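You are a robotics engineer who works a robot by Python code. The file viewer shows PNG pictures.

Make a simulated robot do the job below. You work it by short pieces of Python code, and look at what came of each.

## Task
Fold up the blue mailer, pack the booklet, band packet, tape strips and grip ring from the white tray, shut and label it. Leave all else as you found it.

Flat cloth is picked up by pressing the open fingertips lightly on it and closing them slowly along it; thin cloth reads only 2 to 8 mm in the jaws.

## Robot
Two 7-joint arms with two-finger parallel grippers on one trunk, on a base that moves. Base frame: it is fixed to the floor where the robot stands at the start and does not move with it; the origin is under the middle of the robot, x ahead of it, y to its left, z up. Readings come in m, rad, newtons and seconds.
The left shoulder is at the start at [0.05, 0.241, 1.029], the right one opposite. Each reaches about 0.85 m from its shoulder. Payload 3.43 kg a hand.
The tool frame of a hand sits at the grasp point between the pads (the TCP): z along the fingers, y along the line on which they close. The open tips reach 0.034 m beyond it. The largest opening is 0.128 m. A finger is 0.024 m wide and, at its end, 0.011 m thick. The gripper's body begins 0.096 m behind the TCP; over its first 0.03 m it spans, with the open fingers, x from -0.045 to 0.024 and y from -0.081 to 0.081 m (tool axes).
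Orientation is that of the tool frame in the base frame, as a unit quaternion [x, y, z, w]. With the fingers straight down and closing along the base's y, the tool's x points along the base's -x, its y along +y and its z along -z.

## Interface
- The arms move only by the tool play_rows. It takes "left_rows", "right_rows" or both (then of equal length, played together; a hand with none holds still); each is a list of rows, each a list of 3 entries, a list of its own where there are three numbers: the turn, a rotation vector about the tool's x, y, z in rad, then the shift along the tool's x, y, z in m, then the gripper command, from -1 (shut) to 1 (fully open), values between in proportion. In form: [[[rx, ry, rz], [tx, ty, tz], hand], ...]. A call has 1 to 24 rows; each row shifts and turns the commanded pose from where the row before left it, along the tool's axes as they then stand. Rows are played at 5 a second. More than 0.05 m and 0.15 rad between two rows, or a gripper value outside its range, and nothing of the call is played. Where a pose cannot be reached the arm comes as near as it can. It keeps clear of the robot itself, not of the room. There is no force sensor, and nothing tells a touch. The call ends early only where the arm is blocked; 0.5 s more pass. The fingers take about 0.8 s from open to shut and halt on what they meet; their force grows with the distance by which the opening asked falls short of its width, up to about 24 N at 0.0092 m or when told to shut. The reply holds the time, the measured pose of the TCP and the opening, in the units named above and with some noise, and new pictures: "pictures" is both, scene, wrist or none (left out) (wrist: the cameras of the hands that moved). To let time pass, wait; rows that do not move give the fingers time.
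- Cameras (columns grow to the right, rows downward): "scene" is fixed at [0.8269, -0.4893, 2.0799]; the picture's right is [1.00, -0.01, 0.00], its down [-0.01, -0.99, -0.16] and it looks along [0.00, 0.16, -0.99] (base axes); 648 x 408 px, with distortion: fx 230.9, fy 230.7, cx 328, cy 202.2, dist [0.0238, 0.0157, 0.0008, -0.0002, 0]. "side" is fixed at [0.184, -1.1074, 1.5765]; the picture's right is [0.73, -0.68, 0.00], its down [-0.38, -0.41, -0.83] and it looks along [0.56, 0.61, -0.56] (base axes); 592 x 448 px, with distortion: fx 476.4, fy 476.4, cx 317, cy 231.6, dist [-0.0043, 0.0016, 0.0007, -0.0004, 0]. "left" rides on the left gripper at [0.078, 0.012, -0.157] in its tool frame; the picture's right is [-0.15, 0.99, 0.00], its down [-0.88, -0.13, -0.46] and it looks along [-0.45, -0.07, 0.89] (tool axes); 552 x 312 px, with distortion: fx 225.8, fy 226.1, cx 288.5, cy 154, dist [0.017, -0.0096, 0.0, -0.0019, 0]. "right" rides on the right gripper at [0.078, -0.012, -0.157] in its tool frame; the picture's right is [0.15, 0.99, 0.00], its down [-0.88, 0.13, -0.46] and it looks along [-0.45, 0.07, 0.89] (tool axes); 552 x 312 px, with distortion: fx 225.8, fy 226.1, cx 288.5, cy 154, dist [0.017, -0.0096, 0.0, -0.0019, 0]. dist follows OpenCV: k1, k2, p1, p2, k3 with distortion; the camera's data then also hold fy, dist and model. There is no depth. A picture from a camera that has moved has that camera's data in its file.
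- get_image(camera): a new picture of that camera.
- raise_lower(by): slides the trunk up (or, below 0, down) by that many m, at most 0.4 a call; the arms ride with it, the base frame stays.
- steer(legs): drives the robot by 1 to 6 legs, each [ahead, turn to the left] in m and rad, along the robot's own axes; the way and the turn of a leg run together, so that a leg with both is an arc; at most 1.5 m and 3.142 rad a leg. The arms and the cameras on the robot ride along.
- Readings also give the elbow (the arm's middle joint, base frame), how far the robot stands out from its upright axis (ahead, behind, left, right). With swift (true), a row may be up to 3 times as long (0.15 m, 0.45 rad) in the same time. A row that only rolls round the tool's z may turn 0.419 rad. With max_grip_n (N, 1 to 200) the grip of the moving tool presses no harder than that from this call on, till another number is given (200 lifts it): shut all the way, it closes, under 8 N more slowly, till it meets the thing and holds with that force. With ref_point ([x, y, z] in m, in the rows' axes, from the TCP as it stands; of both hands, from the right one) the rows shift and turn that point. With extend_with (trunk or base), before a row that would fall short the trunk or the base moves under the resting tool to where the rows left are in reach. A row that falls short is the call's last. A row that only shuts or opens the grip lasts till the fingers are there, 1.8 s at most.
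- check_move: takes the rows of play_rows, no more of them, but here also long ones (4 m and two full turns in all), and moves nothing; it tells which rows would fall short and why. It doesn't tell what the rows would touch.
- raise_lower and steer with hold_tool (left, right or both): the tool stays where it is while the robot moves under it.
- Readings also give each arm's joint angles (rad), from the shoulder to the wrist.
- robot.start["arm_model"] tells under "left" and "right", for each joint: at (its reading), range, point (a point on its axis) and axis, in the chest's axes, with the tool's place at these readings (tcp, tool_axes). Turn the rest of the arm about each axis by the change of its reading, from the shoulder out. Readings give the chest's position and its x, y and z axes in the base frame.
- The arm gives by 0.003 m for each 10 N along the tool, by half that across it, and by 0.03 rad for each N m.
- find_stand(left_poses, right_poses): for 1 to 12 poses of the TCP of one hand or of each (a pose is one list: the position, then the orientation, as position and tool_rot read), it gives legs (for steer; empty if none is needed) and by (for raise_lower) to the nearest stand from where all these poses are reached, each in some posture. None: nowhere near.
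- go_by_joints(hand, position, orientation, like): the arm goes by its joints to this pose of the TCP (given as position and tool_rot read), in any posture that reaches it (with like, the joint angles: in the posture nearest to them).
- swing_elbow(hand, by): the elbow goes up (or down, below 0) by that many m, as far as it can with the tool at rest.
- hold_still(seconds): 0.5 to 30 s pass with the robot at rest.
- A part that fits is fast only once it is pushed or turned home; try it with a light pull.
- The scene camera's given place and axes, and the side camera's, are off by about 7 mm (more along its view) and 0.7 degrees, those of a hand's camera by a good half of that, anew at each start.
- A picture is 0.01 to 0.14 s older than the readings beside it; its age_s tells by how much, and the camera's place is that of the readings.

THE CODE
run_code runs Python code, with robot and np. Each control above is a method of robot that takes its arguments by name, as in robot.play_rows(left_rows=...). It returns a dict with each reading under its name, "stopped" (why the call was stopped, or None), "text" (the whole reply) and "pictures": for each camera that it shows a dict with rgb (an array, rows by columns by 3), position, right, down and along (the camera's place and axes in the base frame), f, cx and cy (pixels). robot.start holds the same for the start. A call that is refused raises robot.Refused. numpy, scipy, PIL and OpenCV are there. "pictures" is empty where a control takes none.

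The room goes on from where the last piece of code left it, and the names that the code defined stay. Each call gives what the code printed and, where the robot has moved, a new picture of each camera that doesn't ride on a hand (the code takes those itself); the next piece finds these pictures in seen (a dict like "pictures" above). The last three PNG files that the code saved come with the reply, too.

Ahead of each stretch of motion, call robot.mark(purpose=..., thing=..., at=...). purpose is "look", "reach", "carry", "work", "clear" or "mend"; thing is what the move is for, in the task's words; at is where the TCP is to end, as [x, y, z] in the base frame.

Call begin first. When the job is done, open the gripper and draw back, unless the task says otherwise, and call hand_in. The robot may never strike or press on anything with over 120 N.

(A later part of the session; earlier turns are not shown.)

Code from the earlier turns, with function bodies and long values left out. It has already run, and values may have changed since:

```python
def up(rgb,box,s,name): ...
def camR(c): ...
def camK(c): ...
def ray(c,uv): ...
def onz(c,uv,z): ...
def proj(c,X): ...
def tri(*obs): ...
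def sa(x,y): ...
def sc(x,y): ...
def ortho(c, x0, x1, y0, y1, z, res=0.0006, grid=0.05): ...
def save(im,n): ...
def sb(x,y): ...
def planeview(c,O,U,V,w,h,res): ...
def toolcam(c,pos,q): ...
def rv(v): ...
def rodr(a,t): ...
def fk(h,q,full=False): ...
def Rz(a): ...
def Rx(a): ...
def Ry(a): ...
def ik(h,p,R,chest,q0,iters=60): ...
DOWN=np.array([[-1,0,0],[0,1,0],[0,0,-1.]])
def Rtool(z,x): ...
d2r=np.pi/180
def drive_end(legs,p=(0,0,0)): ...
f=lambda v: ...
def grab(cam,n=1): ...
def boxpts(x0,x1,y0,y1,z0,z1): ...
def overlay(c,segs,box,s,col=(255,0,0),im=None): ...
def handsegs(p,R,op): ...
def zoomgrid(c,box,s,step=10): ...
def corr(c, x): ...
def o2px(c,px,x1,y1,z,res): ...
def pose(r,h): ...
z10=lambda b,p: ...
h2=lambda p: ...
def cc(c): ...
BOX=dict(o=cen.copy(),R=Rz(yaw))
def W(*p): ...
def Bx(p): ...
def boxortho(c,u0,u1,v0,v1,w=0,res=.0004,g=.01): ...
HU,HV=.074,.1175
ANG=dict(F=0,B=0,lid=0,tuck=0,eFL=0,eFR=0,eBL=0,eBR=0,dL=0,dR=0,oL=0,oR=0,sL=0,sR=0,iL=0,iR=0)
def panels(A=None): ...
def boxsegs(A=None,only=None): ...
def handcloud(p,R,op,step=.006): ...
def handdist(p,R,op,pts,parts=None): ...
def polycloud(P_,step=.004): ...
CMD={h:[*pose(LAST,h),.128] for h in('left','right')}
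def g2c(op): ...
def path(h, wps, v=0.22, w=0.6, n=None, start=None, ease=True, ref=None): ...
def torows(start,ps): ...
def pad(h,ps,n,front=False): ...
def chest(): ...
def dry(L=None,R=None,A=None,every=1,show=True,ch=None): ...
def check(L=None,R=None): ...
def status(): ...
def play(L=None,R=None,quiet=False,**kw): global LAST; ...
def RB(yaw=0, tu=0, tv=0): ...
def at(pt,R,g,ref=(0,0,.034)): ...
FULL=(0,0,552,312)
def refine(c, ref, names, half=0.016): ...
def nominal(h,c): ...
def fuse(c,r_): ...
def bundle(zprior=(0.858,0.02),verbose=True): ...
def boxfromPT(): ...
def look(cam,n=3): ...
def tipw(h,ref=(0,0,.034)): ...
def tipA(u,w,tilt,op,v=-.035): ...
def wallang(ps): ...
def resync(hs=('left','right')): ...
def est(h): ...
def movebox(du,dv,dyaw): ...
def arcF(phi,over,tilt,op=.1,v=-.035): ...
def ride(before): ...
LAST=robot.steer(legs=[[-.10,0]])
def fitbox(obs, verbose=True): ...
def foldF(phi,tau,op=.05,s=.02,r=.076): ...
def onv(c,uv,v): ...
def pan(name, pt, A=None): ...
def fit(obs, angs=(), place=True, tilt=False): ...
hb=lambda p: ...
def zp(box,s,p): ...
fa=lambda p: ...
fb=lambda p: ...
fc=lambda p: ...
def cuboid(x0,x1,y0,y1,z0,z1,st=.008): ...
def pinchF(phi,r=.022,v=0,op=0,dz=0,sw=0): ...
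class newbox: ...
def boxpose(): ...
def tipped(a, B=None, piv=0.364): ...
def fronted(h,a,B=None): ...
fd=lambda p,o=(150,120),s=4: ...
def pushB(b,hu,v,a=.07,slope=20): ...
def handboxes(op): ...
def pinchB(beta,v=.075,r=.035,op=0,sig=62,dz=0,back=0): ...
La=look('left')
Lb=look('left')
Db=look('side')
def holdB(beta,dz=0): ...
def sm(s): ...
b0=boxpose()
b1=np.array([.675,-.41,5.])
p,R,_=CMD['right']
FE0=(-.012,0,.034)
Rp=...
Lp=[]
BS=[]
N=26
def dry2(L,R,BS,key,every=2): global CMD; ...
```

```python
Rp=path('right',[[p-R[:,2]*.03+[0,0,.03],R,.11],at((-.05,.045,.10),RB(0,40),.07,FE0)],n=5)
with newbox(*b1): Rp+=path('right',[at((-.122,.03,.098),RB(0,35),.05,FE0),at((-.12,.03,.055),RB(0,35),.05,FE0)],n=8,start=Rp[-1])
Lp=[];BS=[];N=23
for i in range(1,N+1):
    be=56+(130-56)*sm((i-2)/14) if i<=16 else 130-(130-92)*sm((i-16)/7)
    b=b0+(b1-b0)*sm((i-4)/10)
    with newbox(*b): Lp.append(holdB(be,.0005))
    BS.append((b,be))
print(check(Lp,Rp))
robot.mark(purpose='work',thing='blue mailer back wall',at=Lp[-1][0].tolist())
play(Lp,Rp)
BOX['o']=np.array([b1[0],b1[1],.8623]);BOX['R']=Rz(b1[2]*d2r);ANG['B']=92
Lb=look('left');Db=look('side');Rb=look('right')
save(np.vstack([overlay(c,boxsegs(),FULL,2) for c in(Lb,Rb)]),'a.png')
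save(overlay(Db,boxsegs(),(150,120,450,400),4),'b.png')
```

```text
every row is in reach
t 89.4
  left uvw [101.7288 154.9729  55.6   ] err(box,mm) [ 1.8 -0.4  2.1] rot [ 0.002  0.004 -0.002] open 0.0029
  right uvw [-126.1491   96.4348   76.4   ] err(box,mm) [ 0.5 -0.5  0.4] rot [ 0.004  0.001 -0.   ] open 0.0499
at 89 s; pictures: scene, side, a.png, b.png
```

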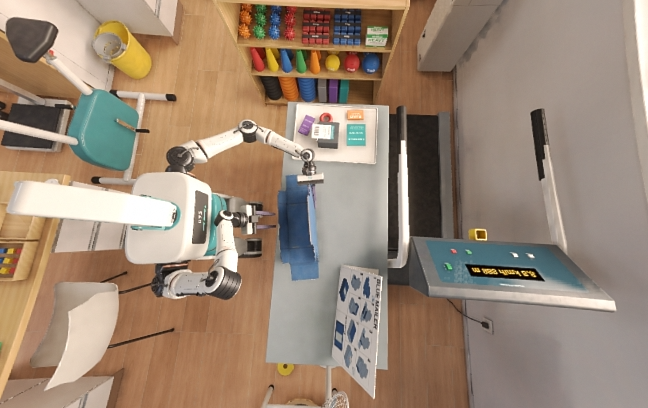

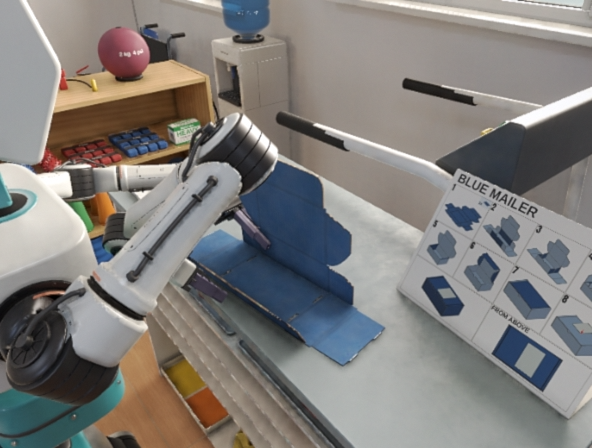

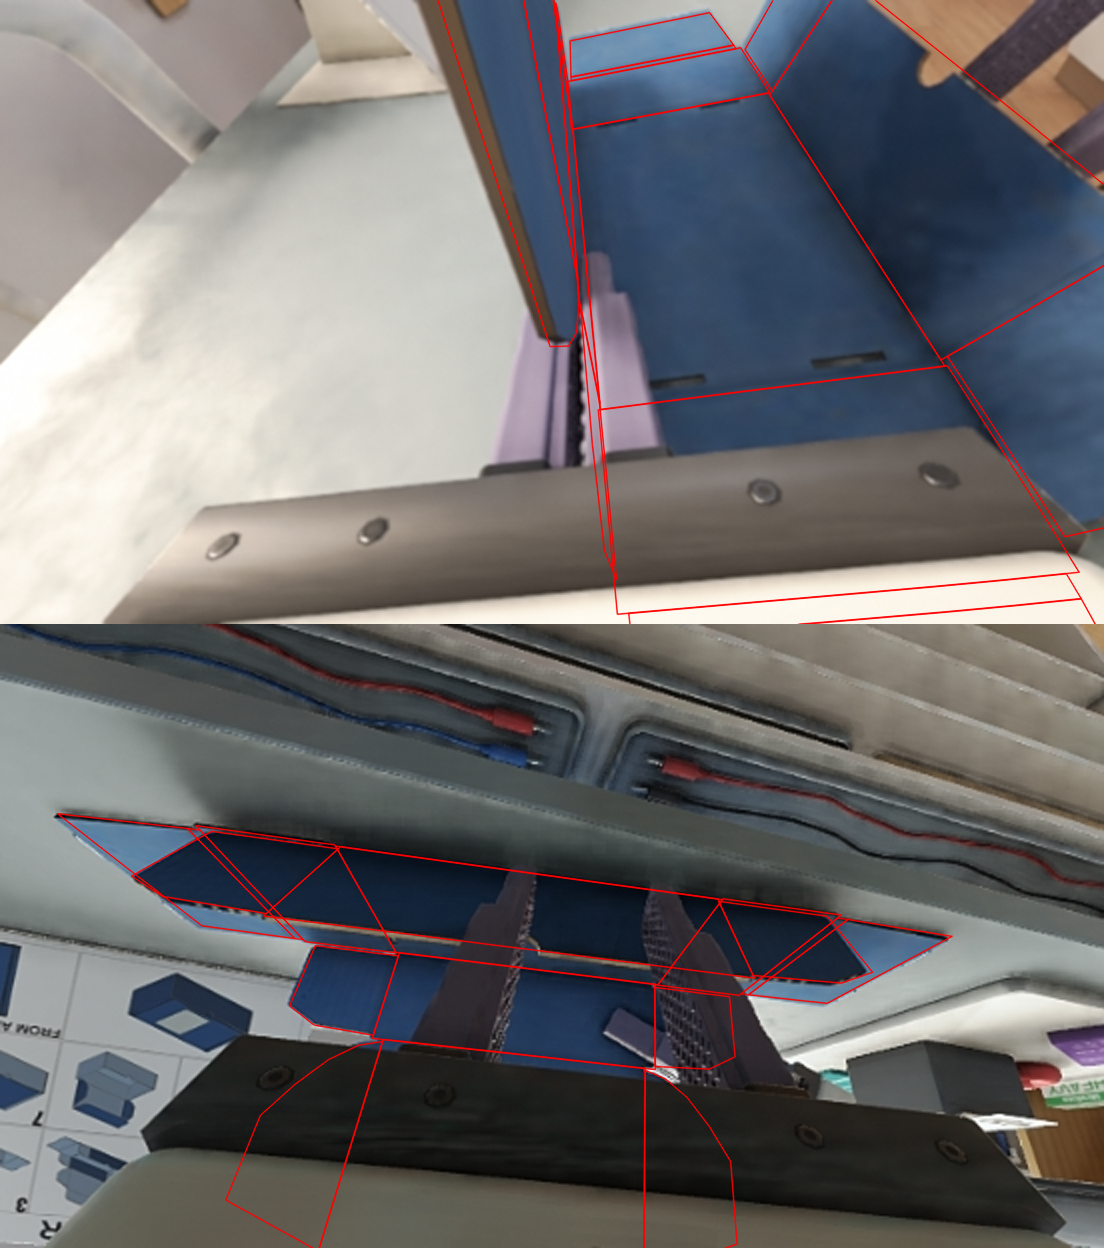

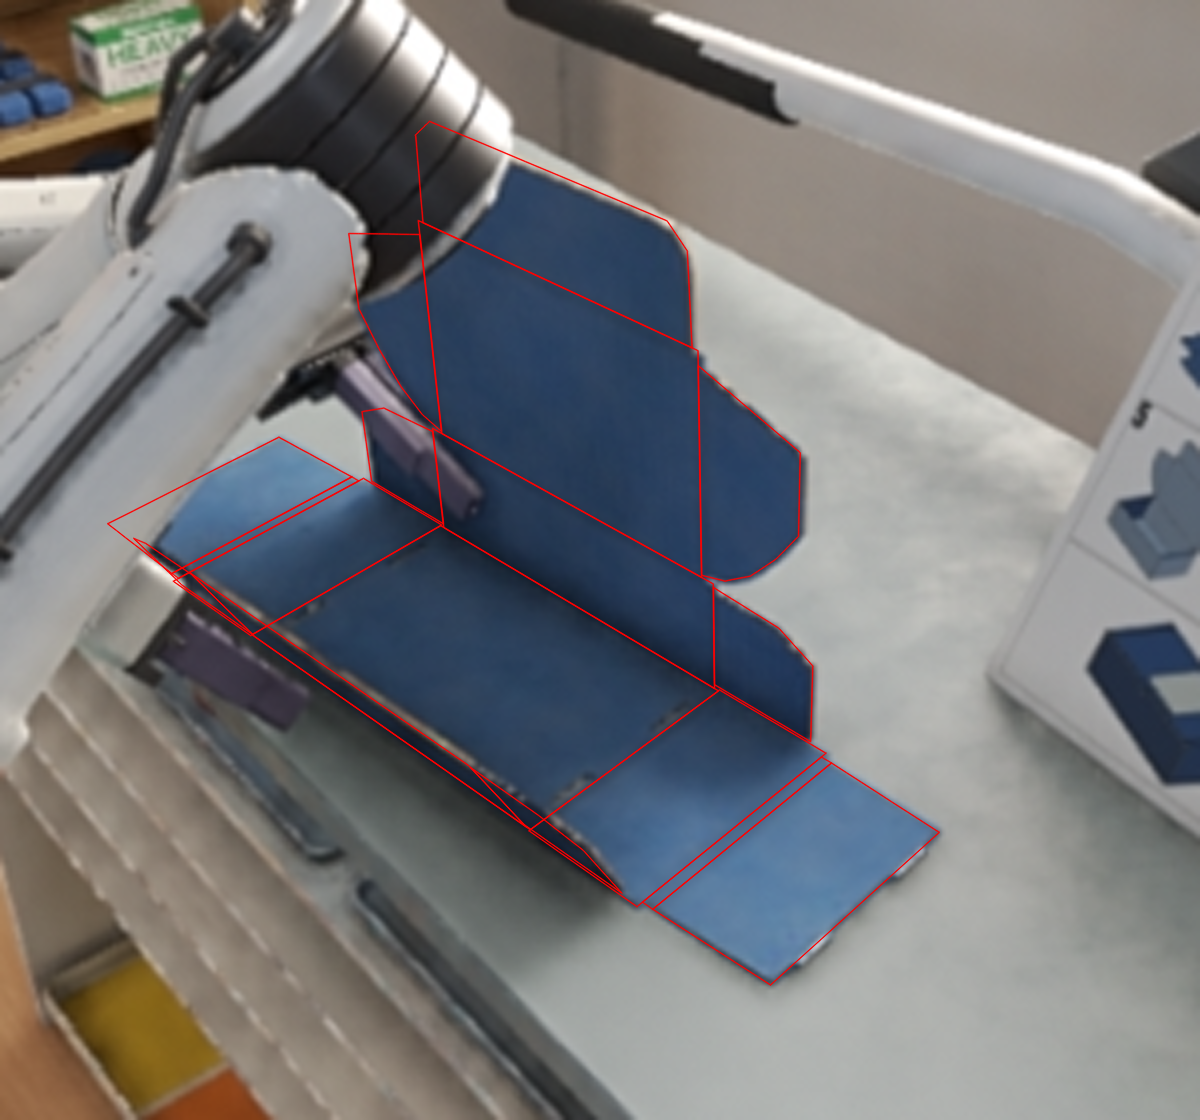

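```python
CMD['left'][0]=CMD['left'][0]+[0,0,0]
def pushF(phi,tau,r,v=.05,op=.05):
    d=np.array([-np.cos(phi*d2r),0,np.sin(phi*d2r)]);n=np.array([-np.sin(phi*d2r),0,-np.cos(phi*d2r)])
    pt=np.array([-HU,v,-.00135])+d*r+n*.00135
    return at(pt,RB(0,tau),op,(-.012,0,.034) if phi<=180-tau else (.012,0,.034))
Rp=path('right',[pushF(62,35,.058),pushF(85,35,.06),pushF(110,35,.063),pushF(130,35,.066),pushF(144,35,.068),pushF(155,33,.048)],n=11)
Rp2=path('right',[pushF(171,30,.055)],n=3,start=Rp[-1])
dry(R=Rp+Rp2,every=3,A=dict(F=0))
robot.mark(purpose='work',thing='blue mailer front wall',at=Rp2[-1][0].tolist())
play(R=Rp)
Lb=look('left');Db=look('side')
save(overlay(Lb,boxsegs(dict(F=155)),FULL,2),'a.png')
save(overlay(Db,boxsegs(dict(F=155)),(150,120,450,400),4),'b.png')
```

```text
0 | r ik 0/0.00 mg0.28(j4) z40 card298  | hh 164
 3 | r ik 0/0.00 mg0.38(j4) z45 card282  | hh 138
 6 | r ik 0/0.00 mg0.49(j4) z46 card276  | hh 105
 9 | r ik 0/0.00 mg0.52(j2) z27 card270  | hh 80
12 | r ik 0/0.00 mg0.53(j2) z15 card263 base:12 | hh 65
13 | r ik 0/0.00 mg0.54(j2) z11 card261 base:9 | hh 62
t 92.0
  left uvw [ 76.3259 108.2597  54.6   ] err(box,mm) [4.2 2.4 1.1] rot [ 0.003 -0.019  0.018] open 0.0029
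  right uvw [-45.9562  50.6983  62.    ] err(box,mm) [-6.4  0.7  6.8] rot [ 0.003 -0.003  0.01 ] open 0.0498
at 92 s; pictures: scene, side, a.png, b.png
```

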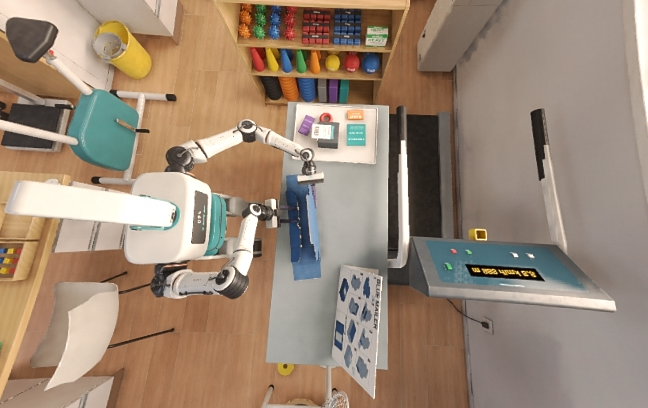

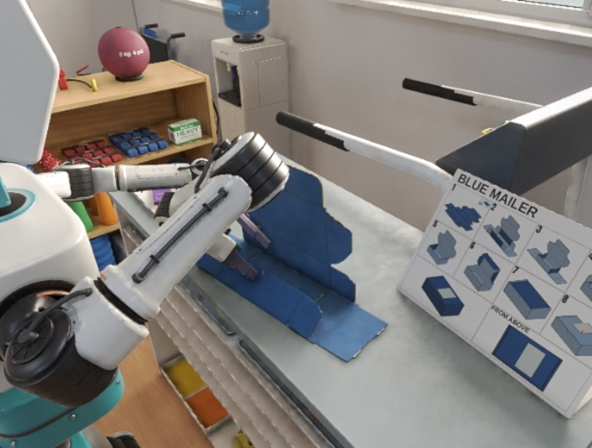

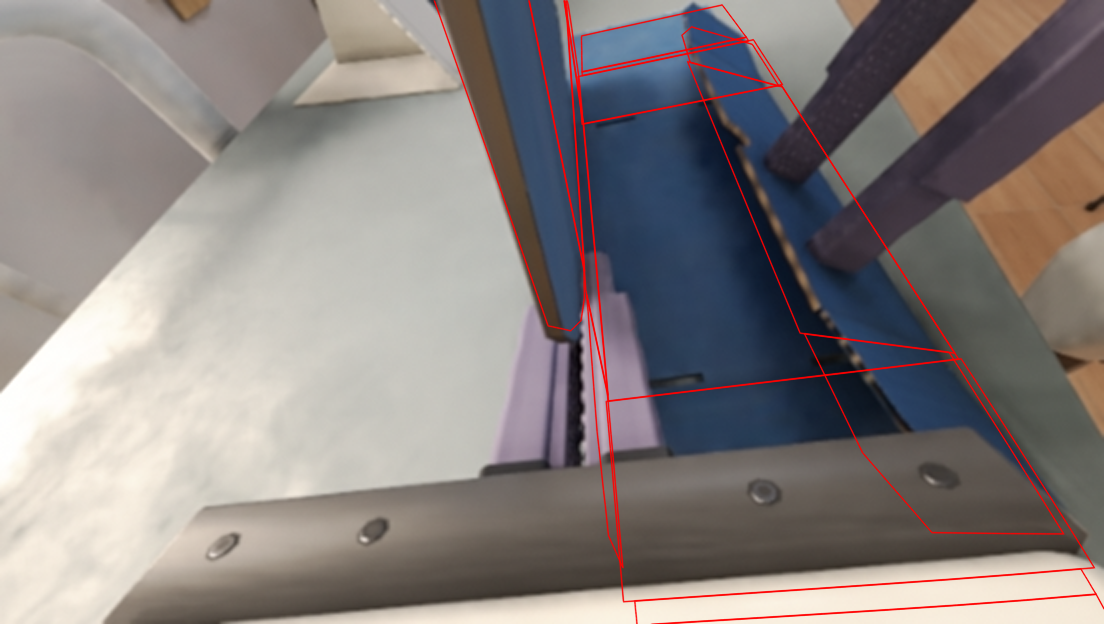

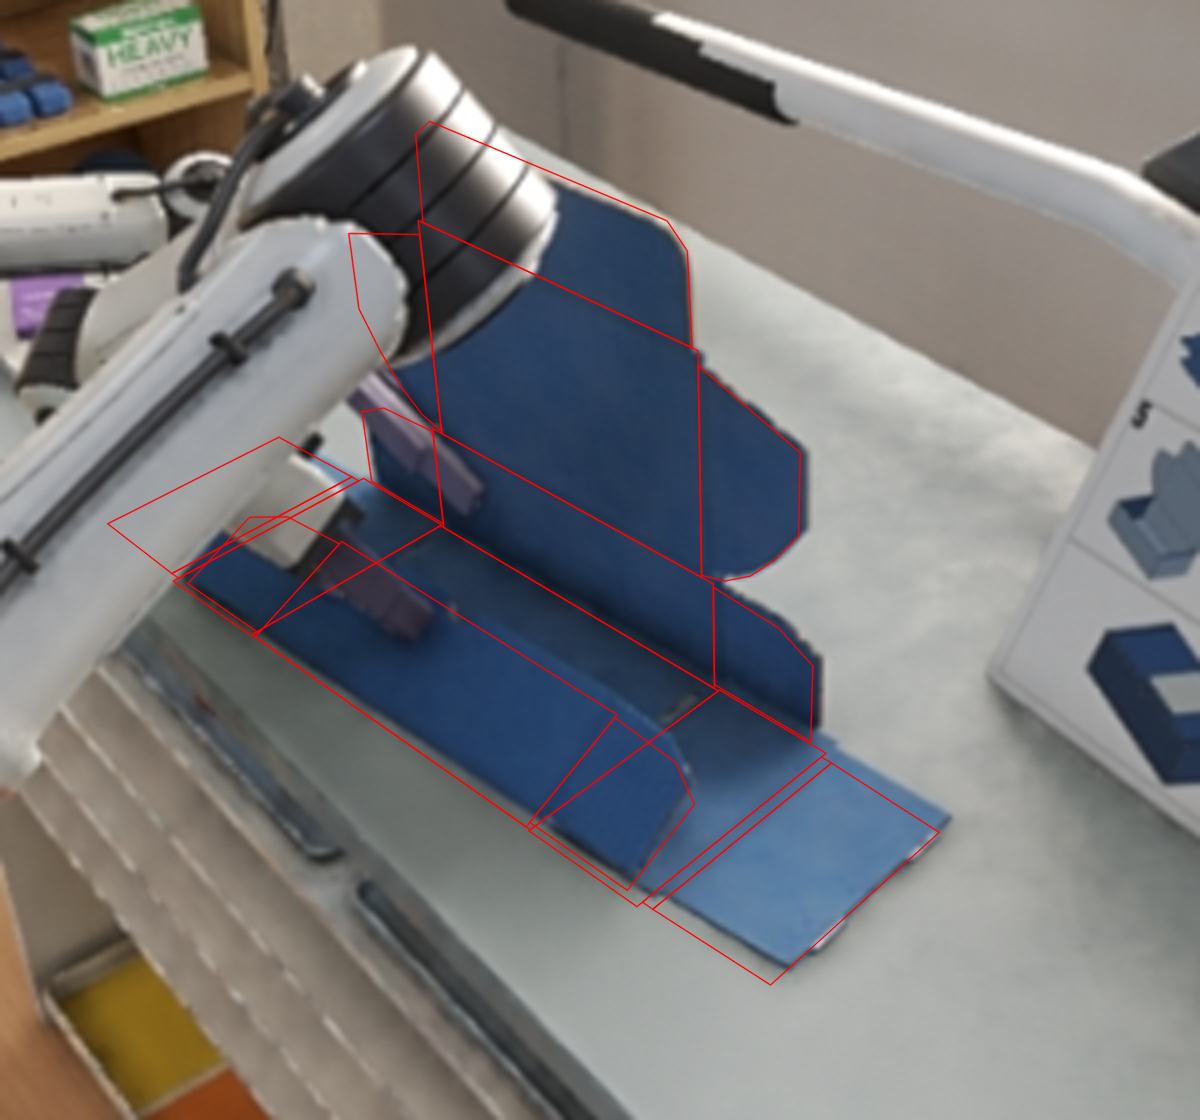

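```python
Bsave=dict(BOX);ANG['F']=142
ob=[(Lb,'base',(.0385,-.1114),h2((615,122))),(Lb,'F',(-.1399,0),h2((748,143))),(Lb,'eFR',(-.133,-.184),h2((694,4))),(Lb,'F',(-.15,.1145),h2((820,312))),(Lb,'base',(.024,.1114),h2((703,378))),
(Db,'iR',(-.068,-.274),fd((790,966))),(Db,'iR',(.067,-.274),fd((951,817))),(Db,'eFR',(-.133,-.184),fd((692,772))),(Db,'eFR',(-.077,-.184),fd((640,872))),(Db,'base',(.0385,-.1114),fd((680,707)))]
fit(ob,['F'])
for e in(.012,-.012):
    t=tipw('right',(e,0,.034));print(t,np.hypot(t[0]+74,t[2]+1.35),np.degrees(np.arctan2(t[2]+1.35,-(t[0]+74))))
print(LAST['chest position'])
```

```text
box [ 0.6832 -0.4076  0.8623] rotvec deg [0.     0.     5.9442] {'F': np.float64(140.9)} res [ 0.7  0.5 -0.1 -1.1 -4.1  3.4  0.  -1.  -0.3  1.5 -1.3  0.3 -1.2 -0.2  1.4  1.8  0.1  1.  -0.8 -0.3]
[-44.9226  49.9121  26.9756] 40.59348437368611 135.75036537292277
[-24.8352  49.7399  40.1081] 64.31140615318489 139.86082314727298
[0.1642, -0.4045, 1.159]
at 92 s; pictures: none, as the robot has not moved
```

```python
BOX.update(Bsave)
play(R=path('right',[[CMD['right'][0]+BOX['R']@[-.007,0,.007],CMD['right'][1],.05]],n=2))
LAST=robot.hold_still(seconds=8)
Rp=path('right',[pushF(120,35,.064),pushF(95,33,.06),pushF(70,30,.058,v=.0),at((-.135,-.06,.05),RB(0,20,5),.03,FE0)],n=10)
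dry(R=Rp[5:],every=1,A=dict(F=70))
robot.mark(purpose='reach',thing='blue mailer front ear',at=Rp[-1][0].tolist())
play(R=Rp)
Lb=look('left');Db=look('side');Rb=look('right');ANG['F']=70
save(np.vstack([overlay(c,boxsegs(),FULL,2) for c in(Lb,Rb)]),'a.png')
save(overlay(Db,boxsegs(),(150,120,450,400),4),'b.png')
```

```text
t 95.1
  left uvw [ 75.524  107.1253  55.4   ] err(box,mm) [3.4 1.3 1.9] rot [ 0.003 -0.007  0.01 ] open 0.0029
  right uvw [-47.204   50.2051  62.8   ] err(box,mm) [-0.7  0.2  0.6] rot [0.004 0.002 0.006] open 0.0501
 0 | r ik 0/0.00 mg0.27(j4) z43 card334 F:3 | hh 162
 1 | r ik 0/0.00 mg0.21(j4) z42 card349 F:13 | hh 177
 2 | r ik 0/0.00 mg0.17(j4) z42 card352  | hh 193
 3 | r ik 0/0.00 mg0.14(j4) z42 card355  | hh 208
 4 | r ik 0/0.00 mg0.11(j4) z42 card359  | hh 223
t 105.6
  left uvw [ 73.6561 105.2811  55.2   ] err(box,mm) [ 1.6 -0.5  1.7] rot [ 0.002  0.001 -0.   ] open 0.0029
  right uvw [-158.5996  -61.9127   78.2   ] err(box,mm) [-0.7  0.5  0.5] rot [0.004 0.005 0.004] open 0.0295
at 106 s; pictures: scene, side, a.png, b.png
```

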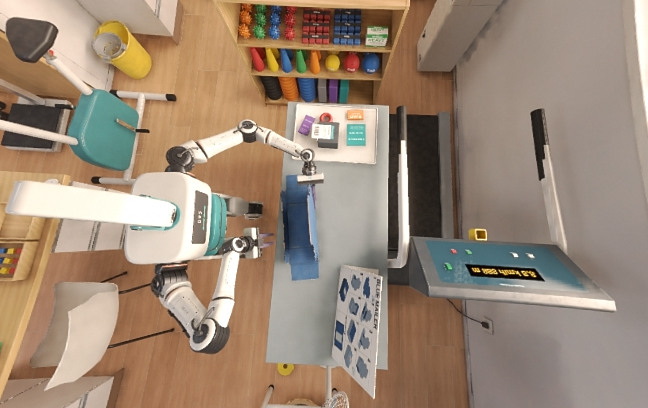

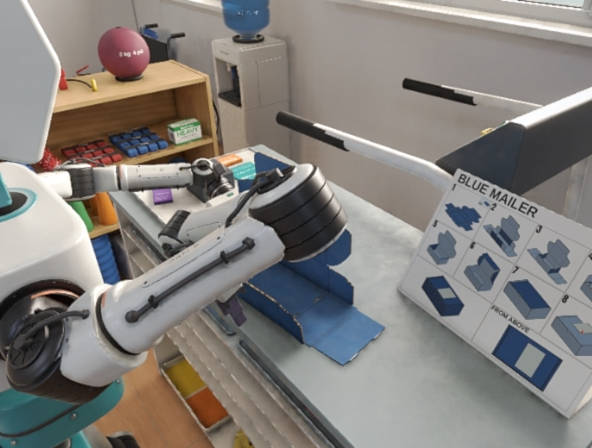

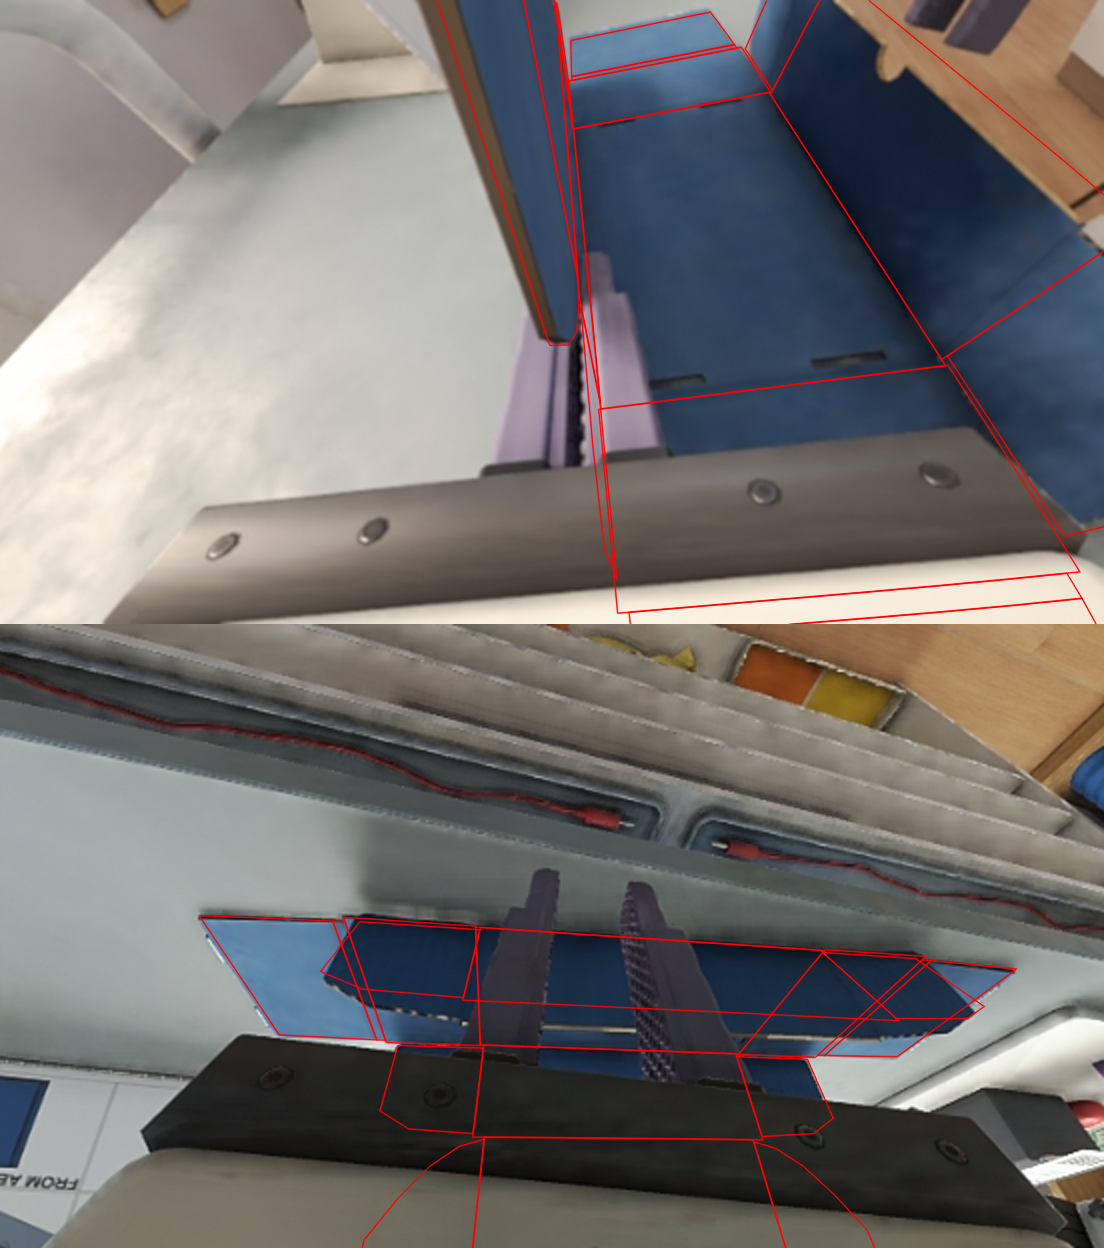

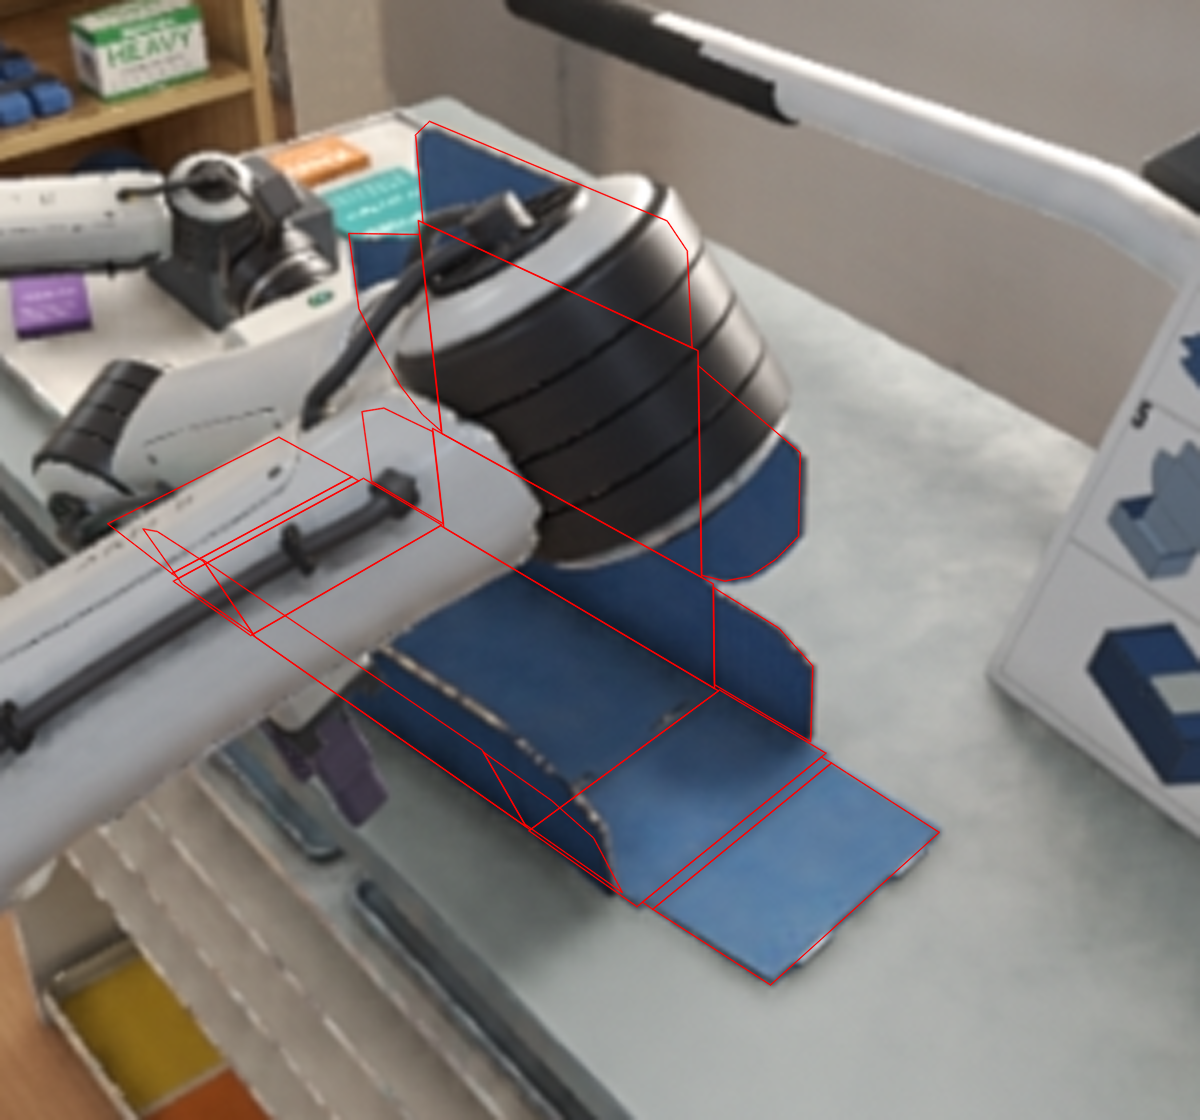

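```python
cs=look('side',3);cr=look('right',2);cl=look('left',2);ct=look('scene',3)
print(FULL)
```

```text
(0, 0, 552, 312)
at 106 s; pictures: none, as the robot has not moved
```

```python
A={'F':84}
save(overlay(cs,boxsegs(A),(150,120,450,350),4),'a.png')
save(np.vstack([overlay(cr,boxsegs(A),FULL,2),overlay(cl,boxsegs(A),FULL,2)]),'b.png')
save(overlay(cs,[],(150,120,450,350),4),'c.png')
```

```text
at 106 s; pictures: a.png, b.png, c.png
```

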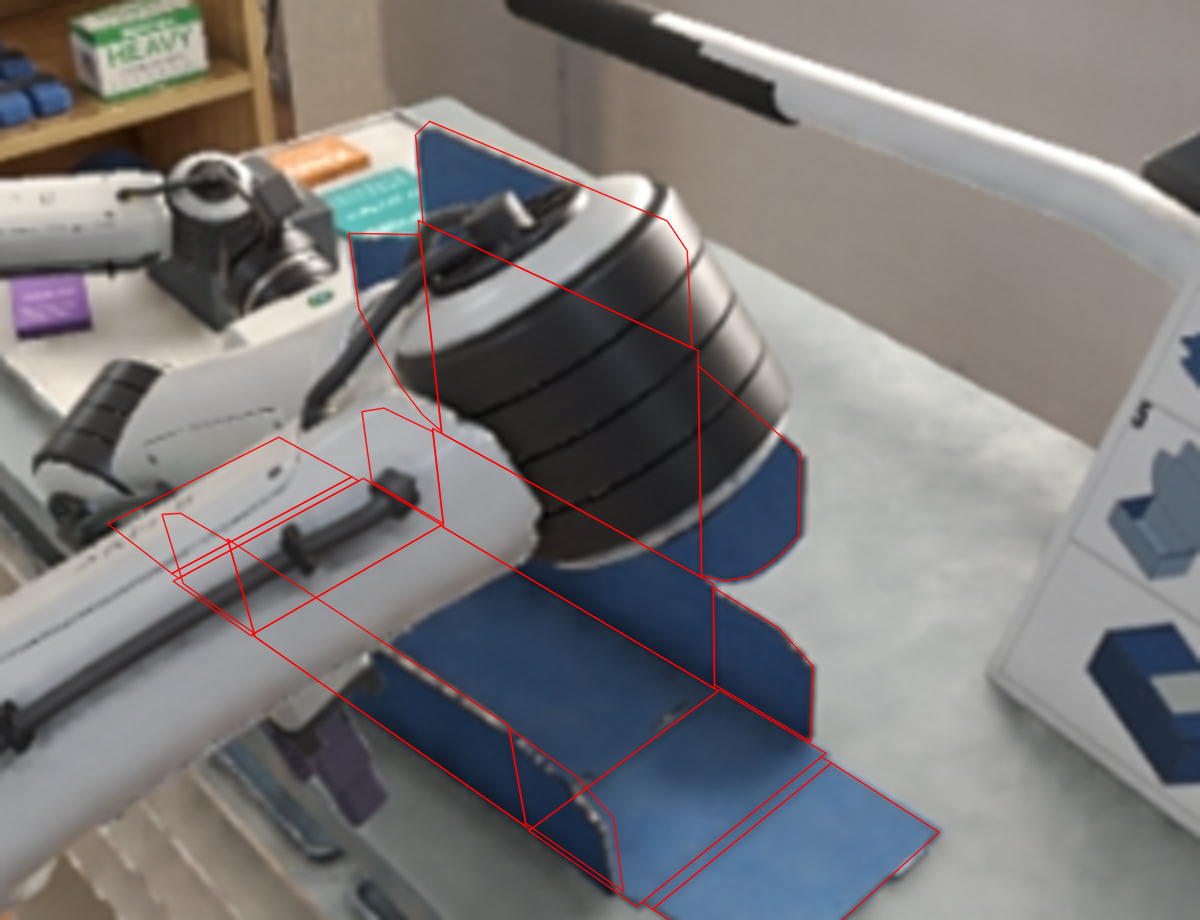

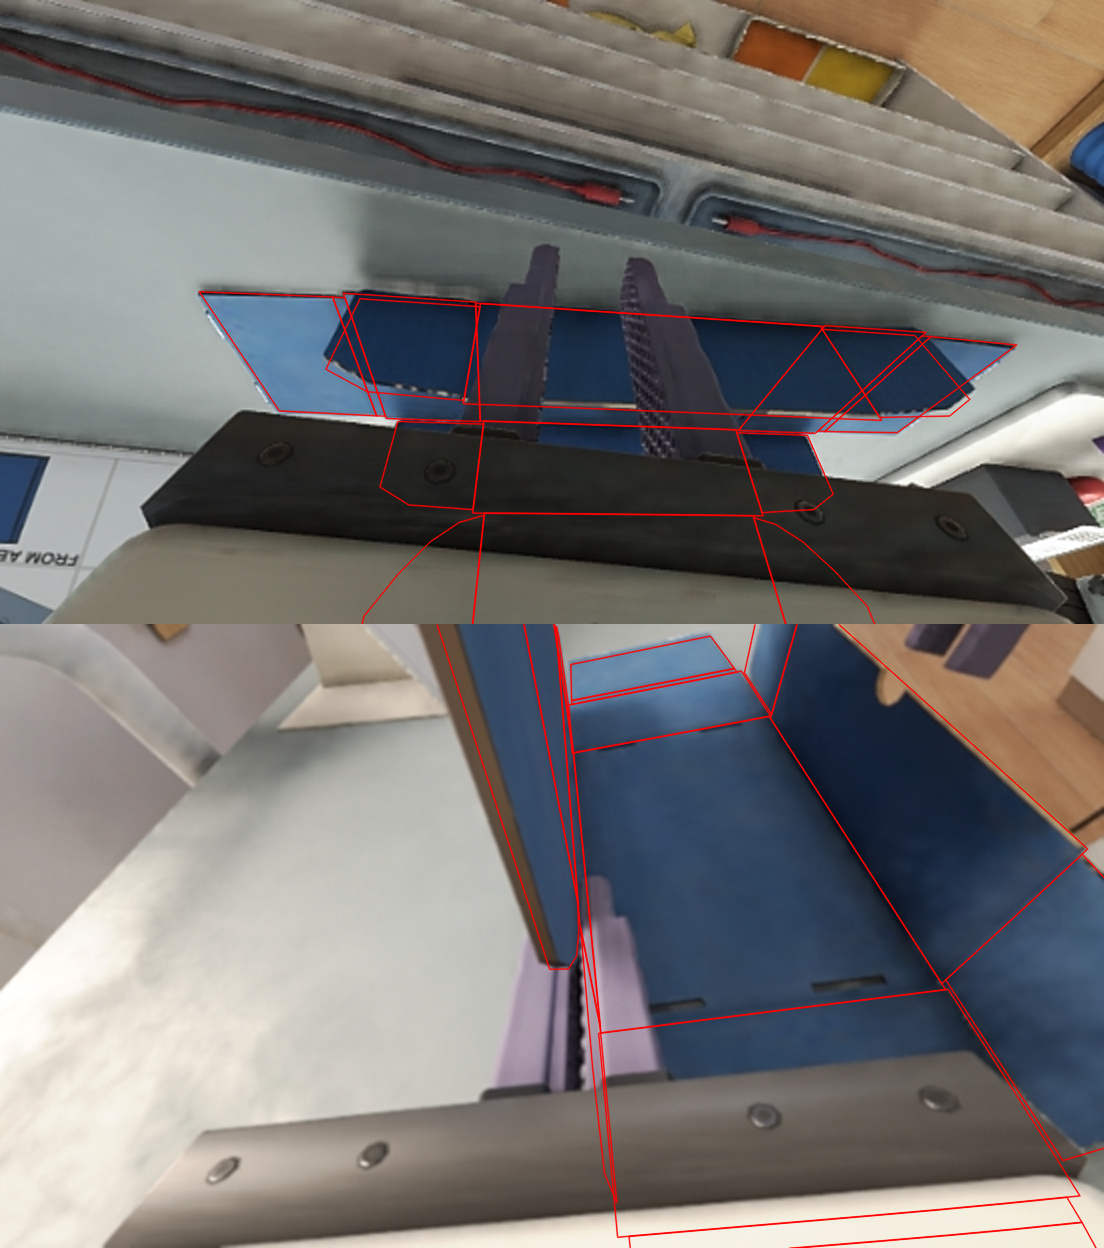

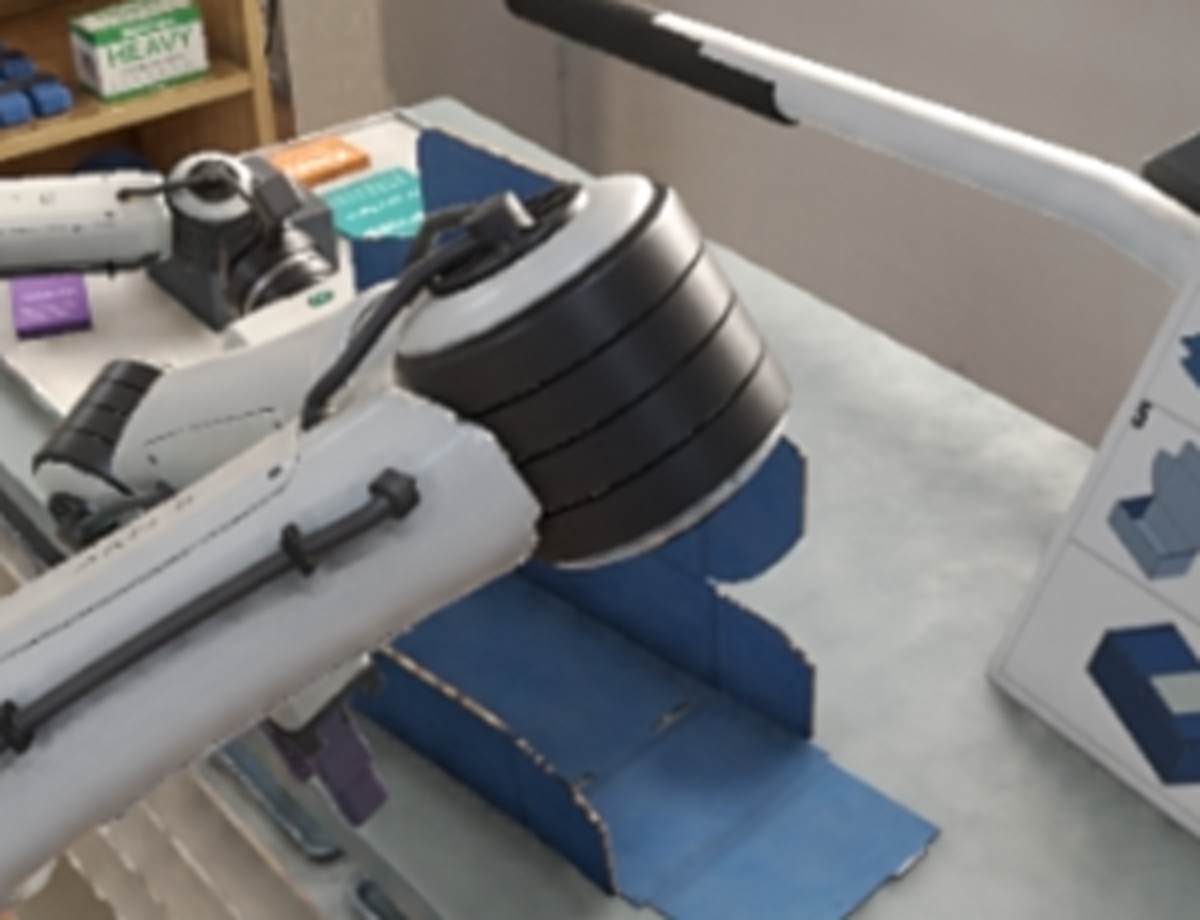

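```python
obs=[(cs,'eFR',(-.077,-.1845),fd((611,892))),(cs,'eFR',(-.132,-.1845),fd((607,828))),(cr,'eFR',(-.077,-.1845),h2((362,291))),(cr,'eFR',(-.132,-.1845),h2((325,356))),(cr,'F',(-.150,-.1145),h2((464,399))),(cl,'F',(-.150,.1145),hb((1086,851)))]
fit(obs,('F','eFR'),place=False)
status();print(CMD['right'][2], LAST['right_joint angles'], LAST['left_joint angles'])
```

```text
box [ 0.675  -0.41    0.8623] rotvec deg [0. 0. 5.] {'F': np.float64(84.0), 'eFR': np.float64(-5.3)} res [ 0.6  1.7 -0.9 -0.7 -2.  -0.5 -0.9  2.1 -0.6  2.1  0.5 -1.2]
  left uvw [ 73.6561 105.2811  55.2   ] err(box,mm) [ 1.6 -0.5  1.7] rot [ 0.002  0.001 -0.   ] open 0.0029
  right uvw [-158.5996  -61.9127   78.2   ] err(box,mm) [-0.7  0.5  0.5] rot [0.004 0.005 0.004] open 0.0295
0.03 [2.178, 0.508, -2.145, 2.402, -1.778, 1.0, -1.288] [1.1, 0.661, -1.204, 1.161, -0.815, 1.059, -1.457]
at 106 s; pictures: none, as the robot has not moved
```

```python
ANG['F']=83;ANG['eFR']=-2
def earF(a_pad,b,op,h=.035,phi=83,side=-1,yaw=-90):
    # far finger's pad at a_pad from the wall's mid plane; b: finger centre, inward from the ear's crease
    av=np.array([np.sin(phi*d2r),0,np.cos(phi*d2r)]);hv=np.array([-np.cos(phi*d2r),0,np.sin(phi*d2r)])
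    R=BOX['R']@Ry(-(90-phi)*d2r)@Rz(yaw*d2r)@DOWN
    pt=np.array([-HU,side*(.1145-b),-.00135])+av*(a_pad-op/2)+hv*h
    return at(pt,R,op)
P1=path('right',[earF(-.032,-.056,.06)],v=.2,w=.62)
K=[earF(-.010,-.057,.06),earF(.012,-.052,.06),earF(.031,-.036,.06),earF(.042,-.013,.06),earF(.042,.012,.06)]
P2=path('right',K,v=.07,start=P1[-1])
P3=path('right',[earF(.029,.029,.038),earF(.0155,.036,.017)],v=.03,n=7,start=P2[-1])
print(len(P1),len(P2),len(P3))
dry(R=P1+P2+P3,every=2)
print(check(R=P1+P2+P3))
```

```text
15 10 7
 0 | r ik 0/0.00 mg0.11(j4) z41 card357  | hh 224
 2 | r ik 0/0.00 mg0.12(j4) z38 card355  | hh 226
 4 | r ik 0/0.00 mg0.14(j4) z34 card349  | hh 232
 6 | r ik 0/0.00 mg0.16(j4) z31 card334  | hh 241
 8 | r ik 0/0.00 mg0.19(j4) z28 card320  | hh 249
10 | r ik 0/0.00 mg0.21(j4) z26 card308  | hh 258
12 | r ik 0/0.00 mg0.24(j4) z24 card300 eFR:20 | hh 269
14 | r ik 0/0.00 mg0.26(j4) z23 card295 eFR:16 | hh 280
16 | r ik 0/0.00 mg0.34(j4) z26 card275 eFR:-1 | hh 270
18 | r ik 0/0.00 mg0.44(j4) z29 card254 eFR:14 | hh 253
20 | r ik 0/0.00 mg0.53(j4) z31 card239  | hh 227
22 | r ik 0/0.00 mg0.57(j6) z32 card239 eFR:17 F:18 | hh 202
24 | r ik 0/0.00 mg0.58(j6) z32 card248 F:18 eFR:18 | hh 183
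26 | r ik 0/0.00 mg0.59(j6) z33 card254 F:14 eFR:16 | hh 180
28 | r ik 0/0.00 mg0.59(j6) z33 card264 F:10 eFR:18 | hh 176
30 | r ik 0/0.00 mg0.60(j6) z34 card276 F:4 | hh 177
31 | r ik 0/0.00 mg0.60(j6) z34 card281 F:2 | hh 178
every row is in reach
at 106 s; pictures: scene, side
```

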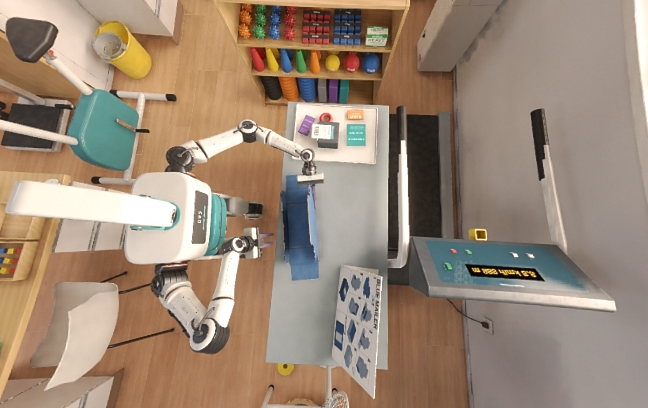

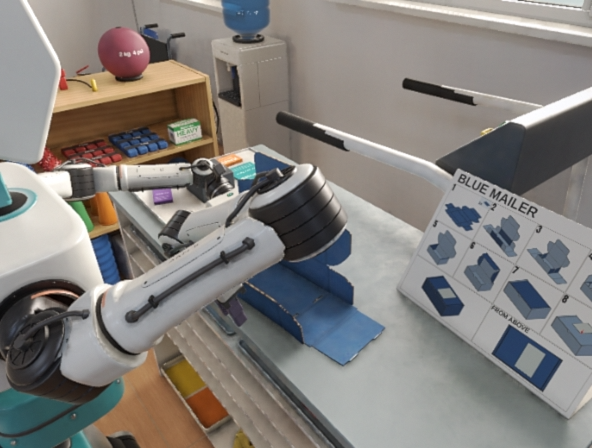

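```python
robot.mark(purpose='reach',thing='blue mailer, front right ear',at=list(P1[-1][0]))
play(R=P1,quiet=True)
robot.mark(purpose='work',thing='blue mailer, fold front right ear',at=list(P3[-1][0]))
play(R=P2)
def views(A=None,side=(150,120,450,350),only=None,ov=True):
    global cs,cr,cl
    cs=look('side',3);cr=look('right',2);cl=look('left',2)
    S=boxsegs(A,only) if ov else []
    save(overlay(cs,S,side,4),'a.png')
    save(np.vstack([overlay(cr,S,FULL,2),overlay(cl,S,FULL,2)]),'b.png')
views({'eFR':120})
```

```text
t 112.0
  left uvw [ 73.4482 105.1989  55.2   ] err(box,mm) [ 1.3 -0.6  1.7] rot [ 0.002  0.001 -0.   ] open 0.0029
  right uvw [ -70.086  -103.4854   68.6   ] err(box,mm) [ 0.4 -1.   0. ] rot [ 0.     0.    -0.001] open 0.0607
at 112 s; pictures: scene, side, a.png, b.png
```

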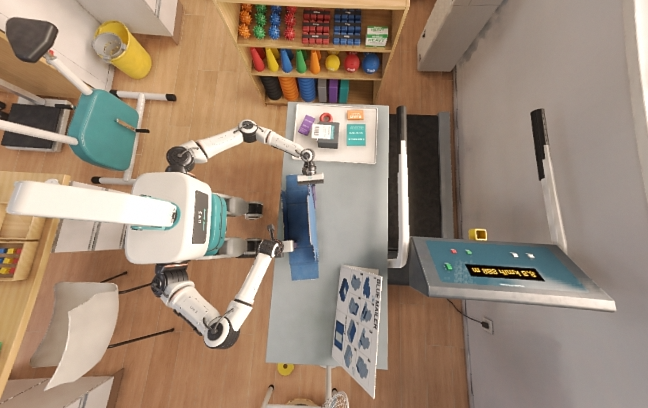

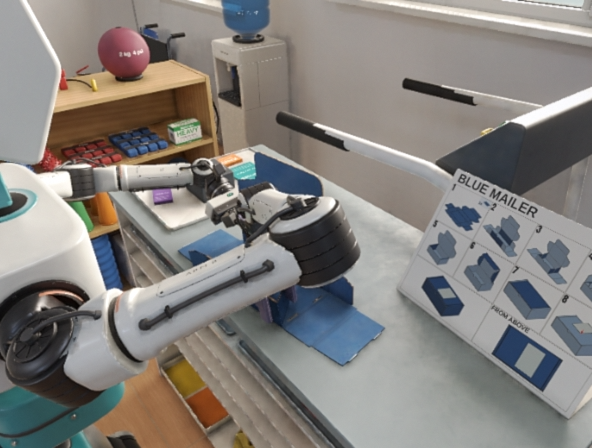

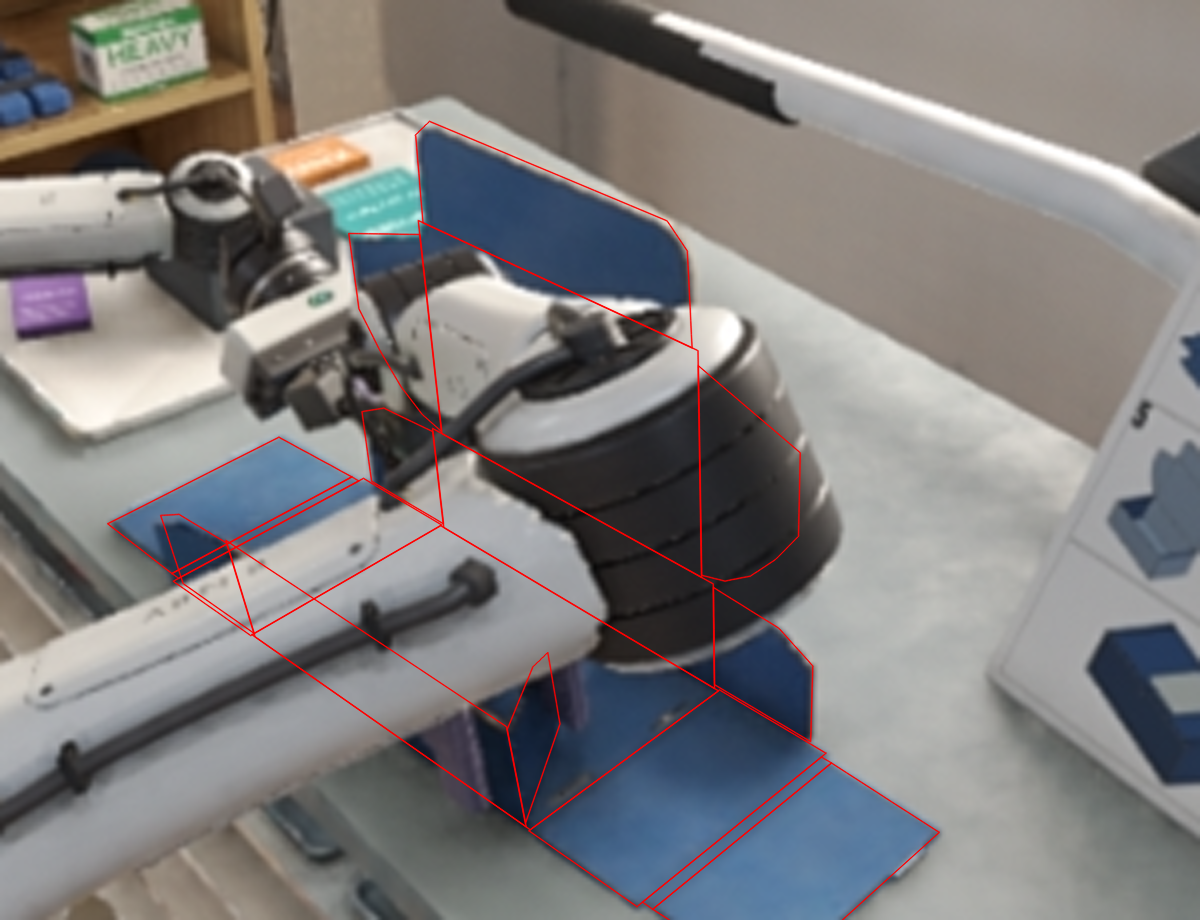

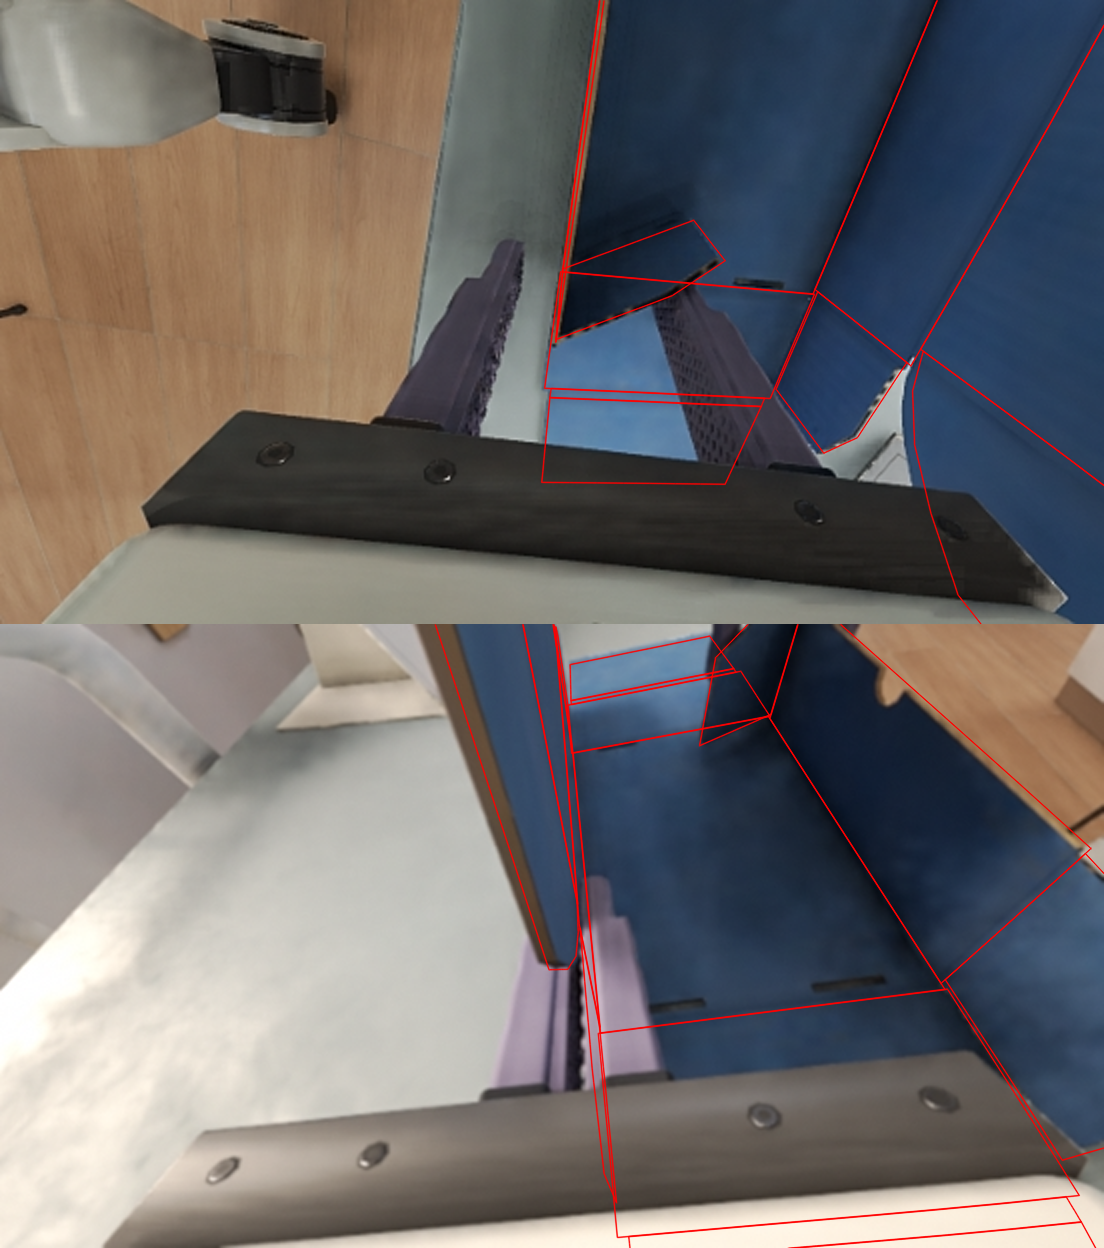

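```python
play(R=P3)
views({'eFR':164})
```

```text
t 113.9
  left uvw [ 73.5652 105.3894  55.2   ] err(box,mm) [ 1.5 -0.4  1.7] rot [ 0.001  0.001 -0.004] open 0.0029
  right uvw [-75.9203 -78.3814  69.8   ] err(box,mm) [-0.5  0.1  1.8] rot [-0.001 -0.001  0.001] open 0.0173
at 114 s; pictures: scene, side, a.png, b.png
```

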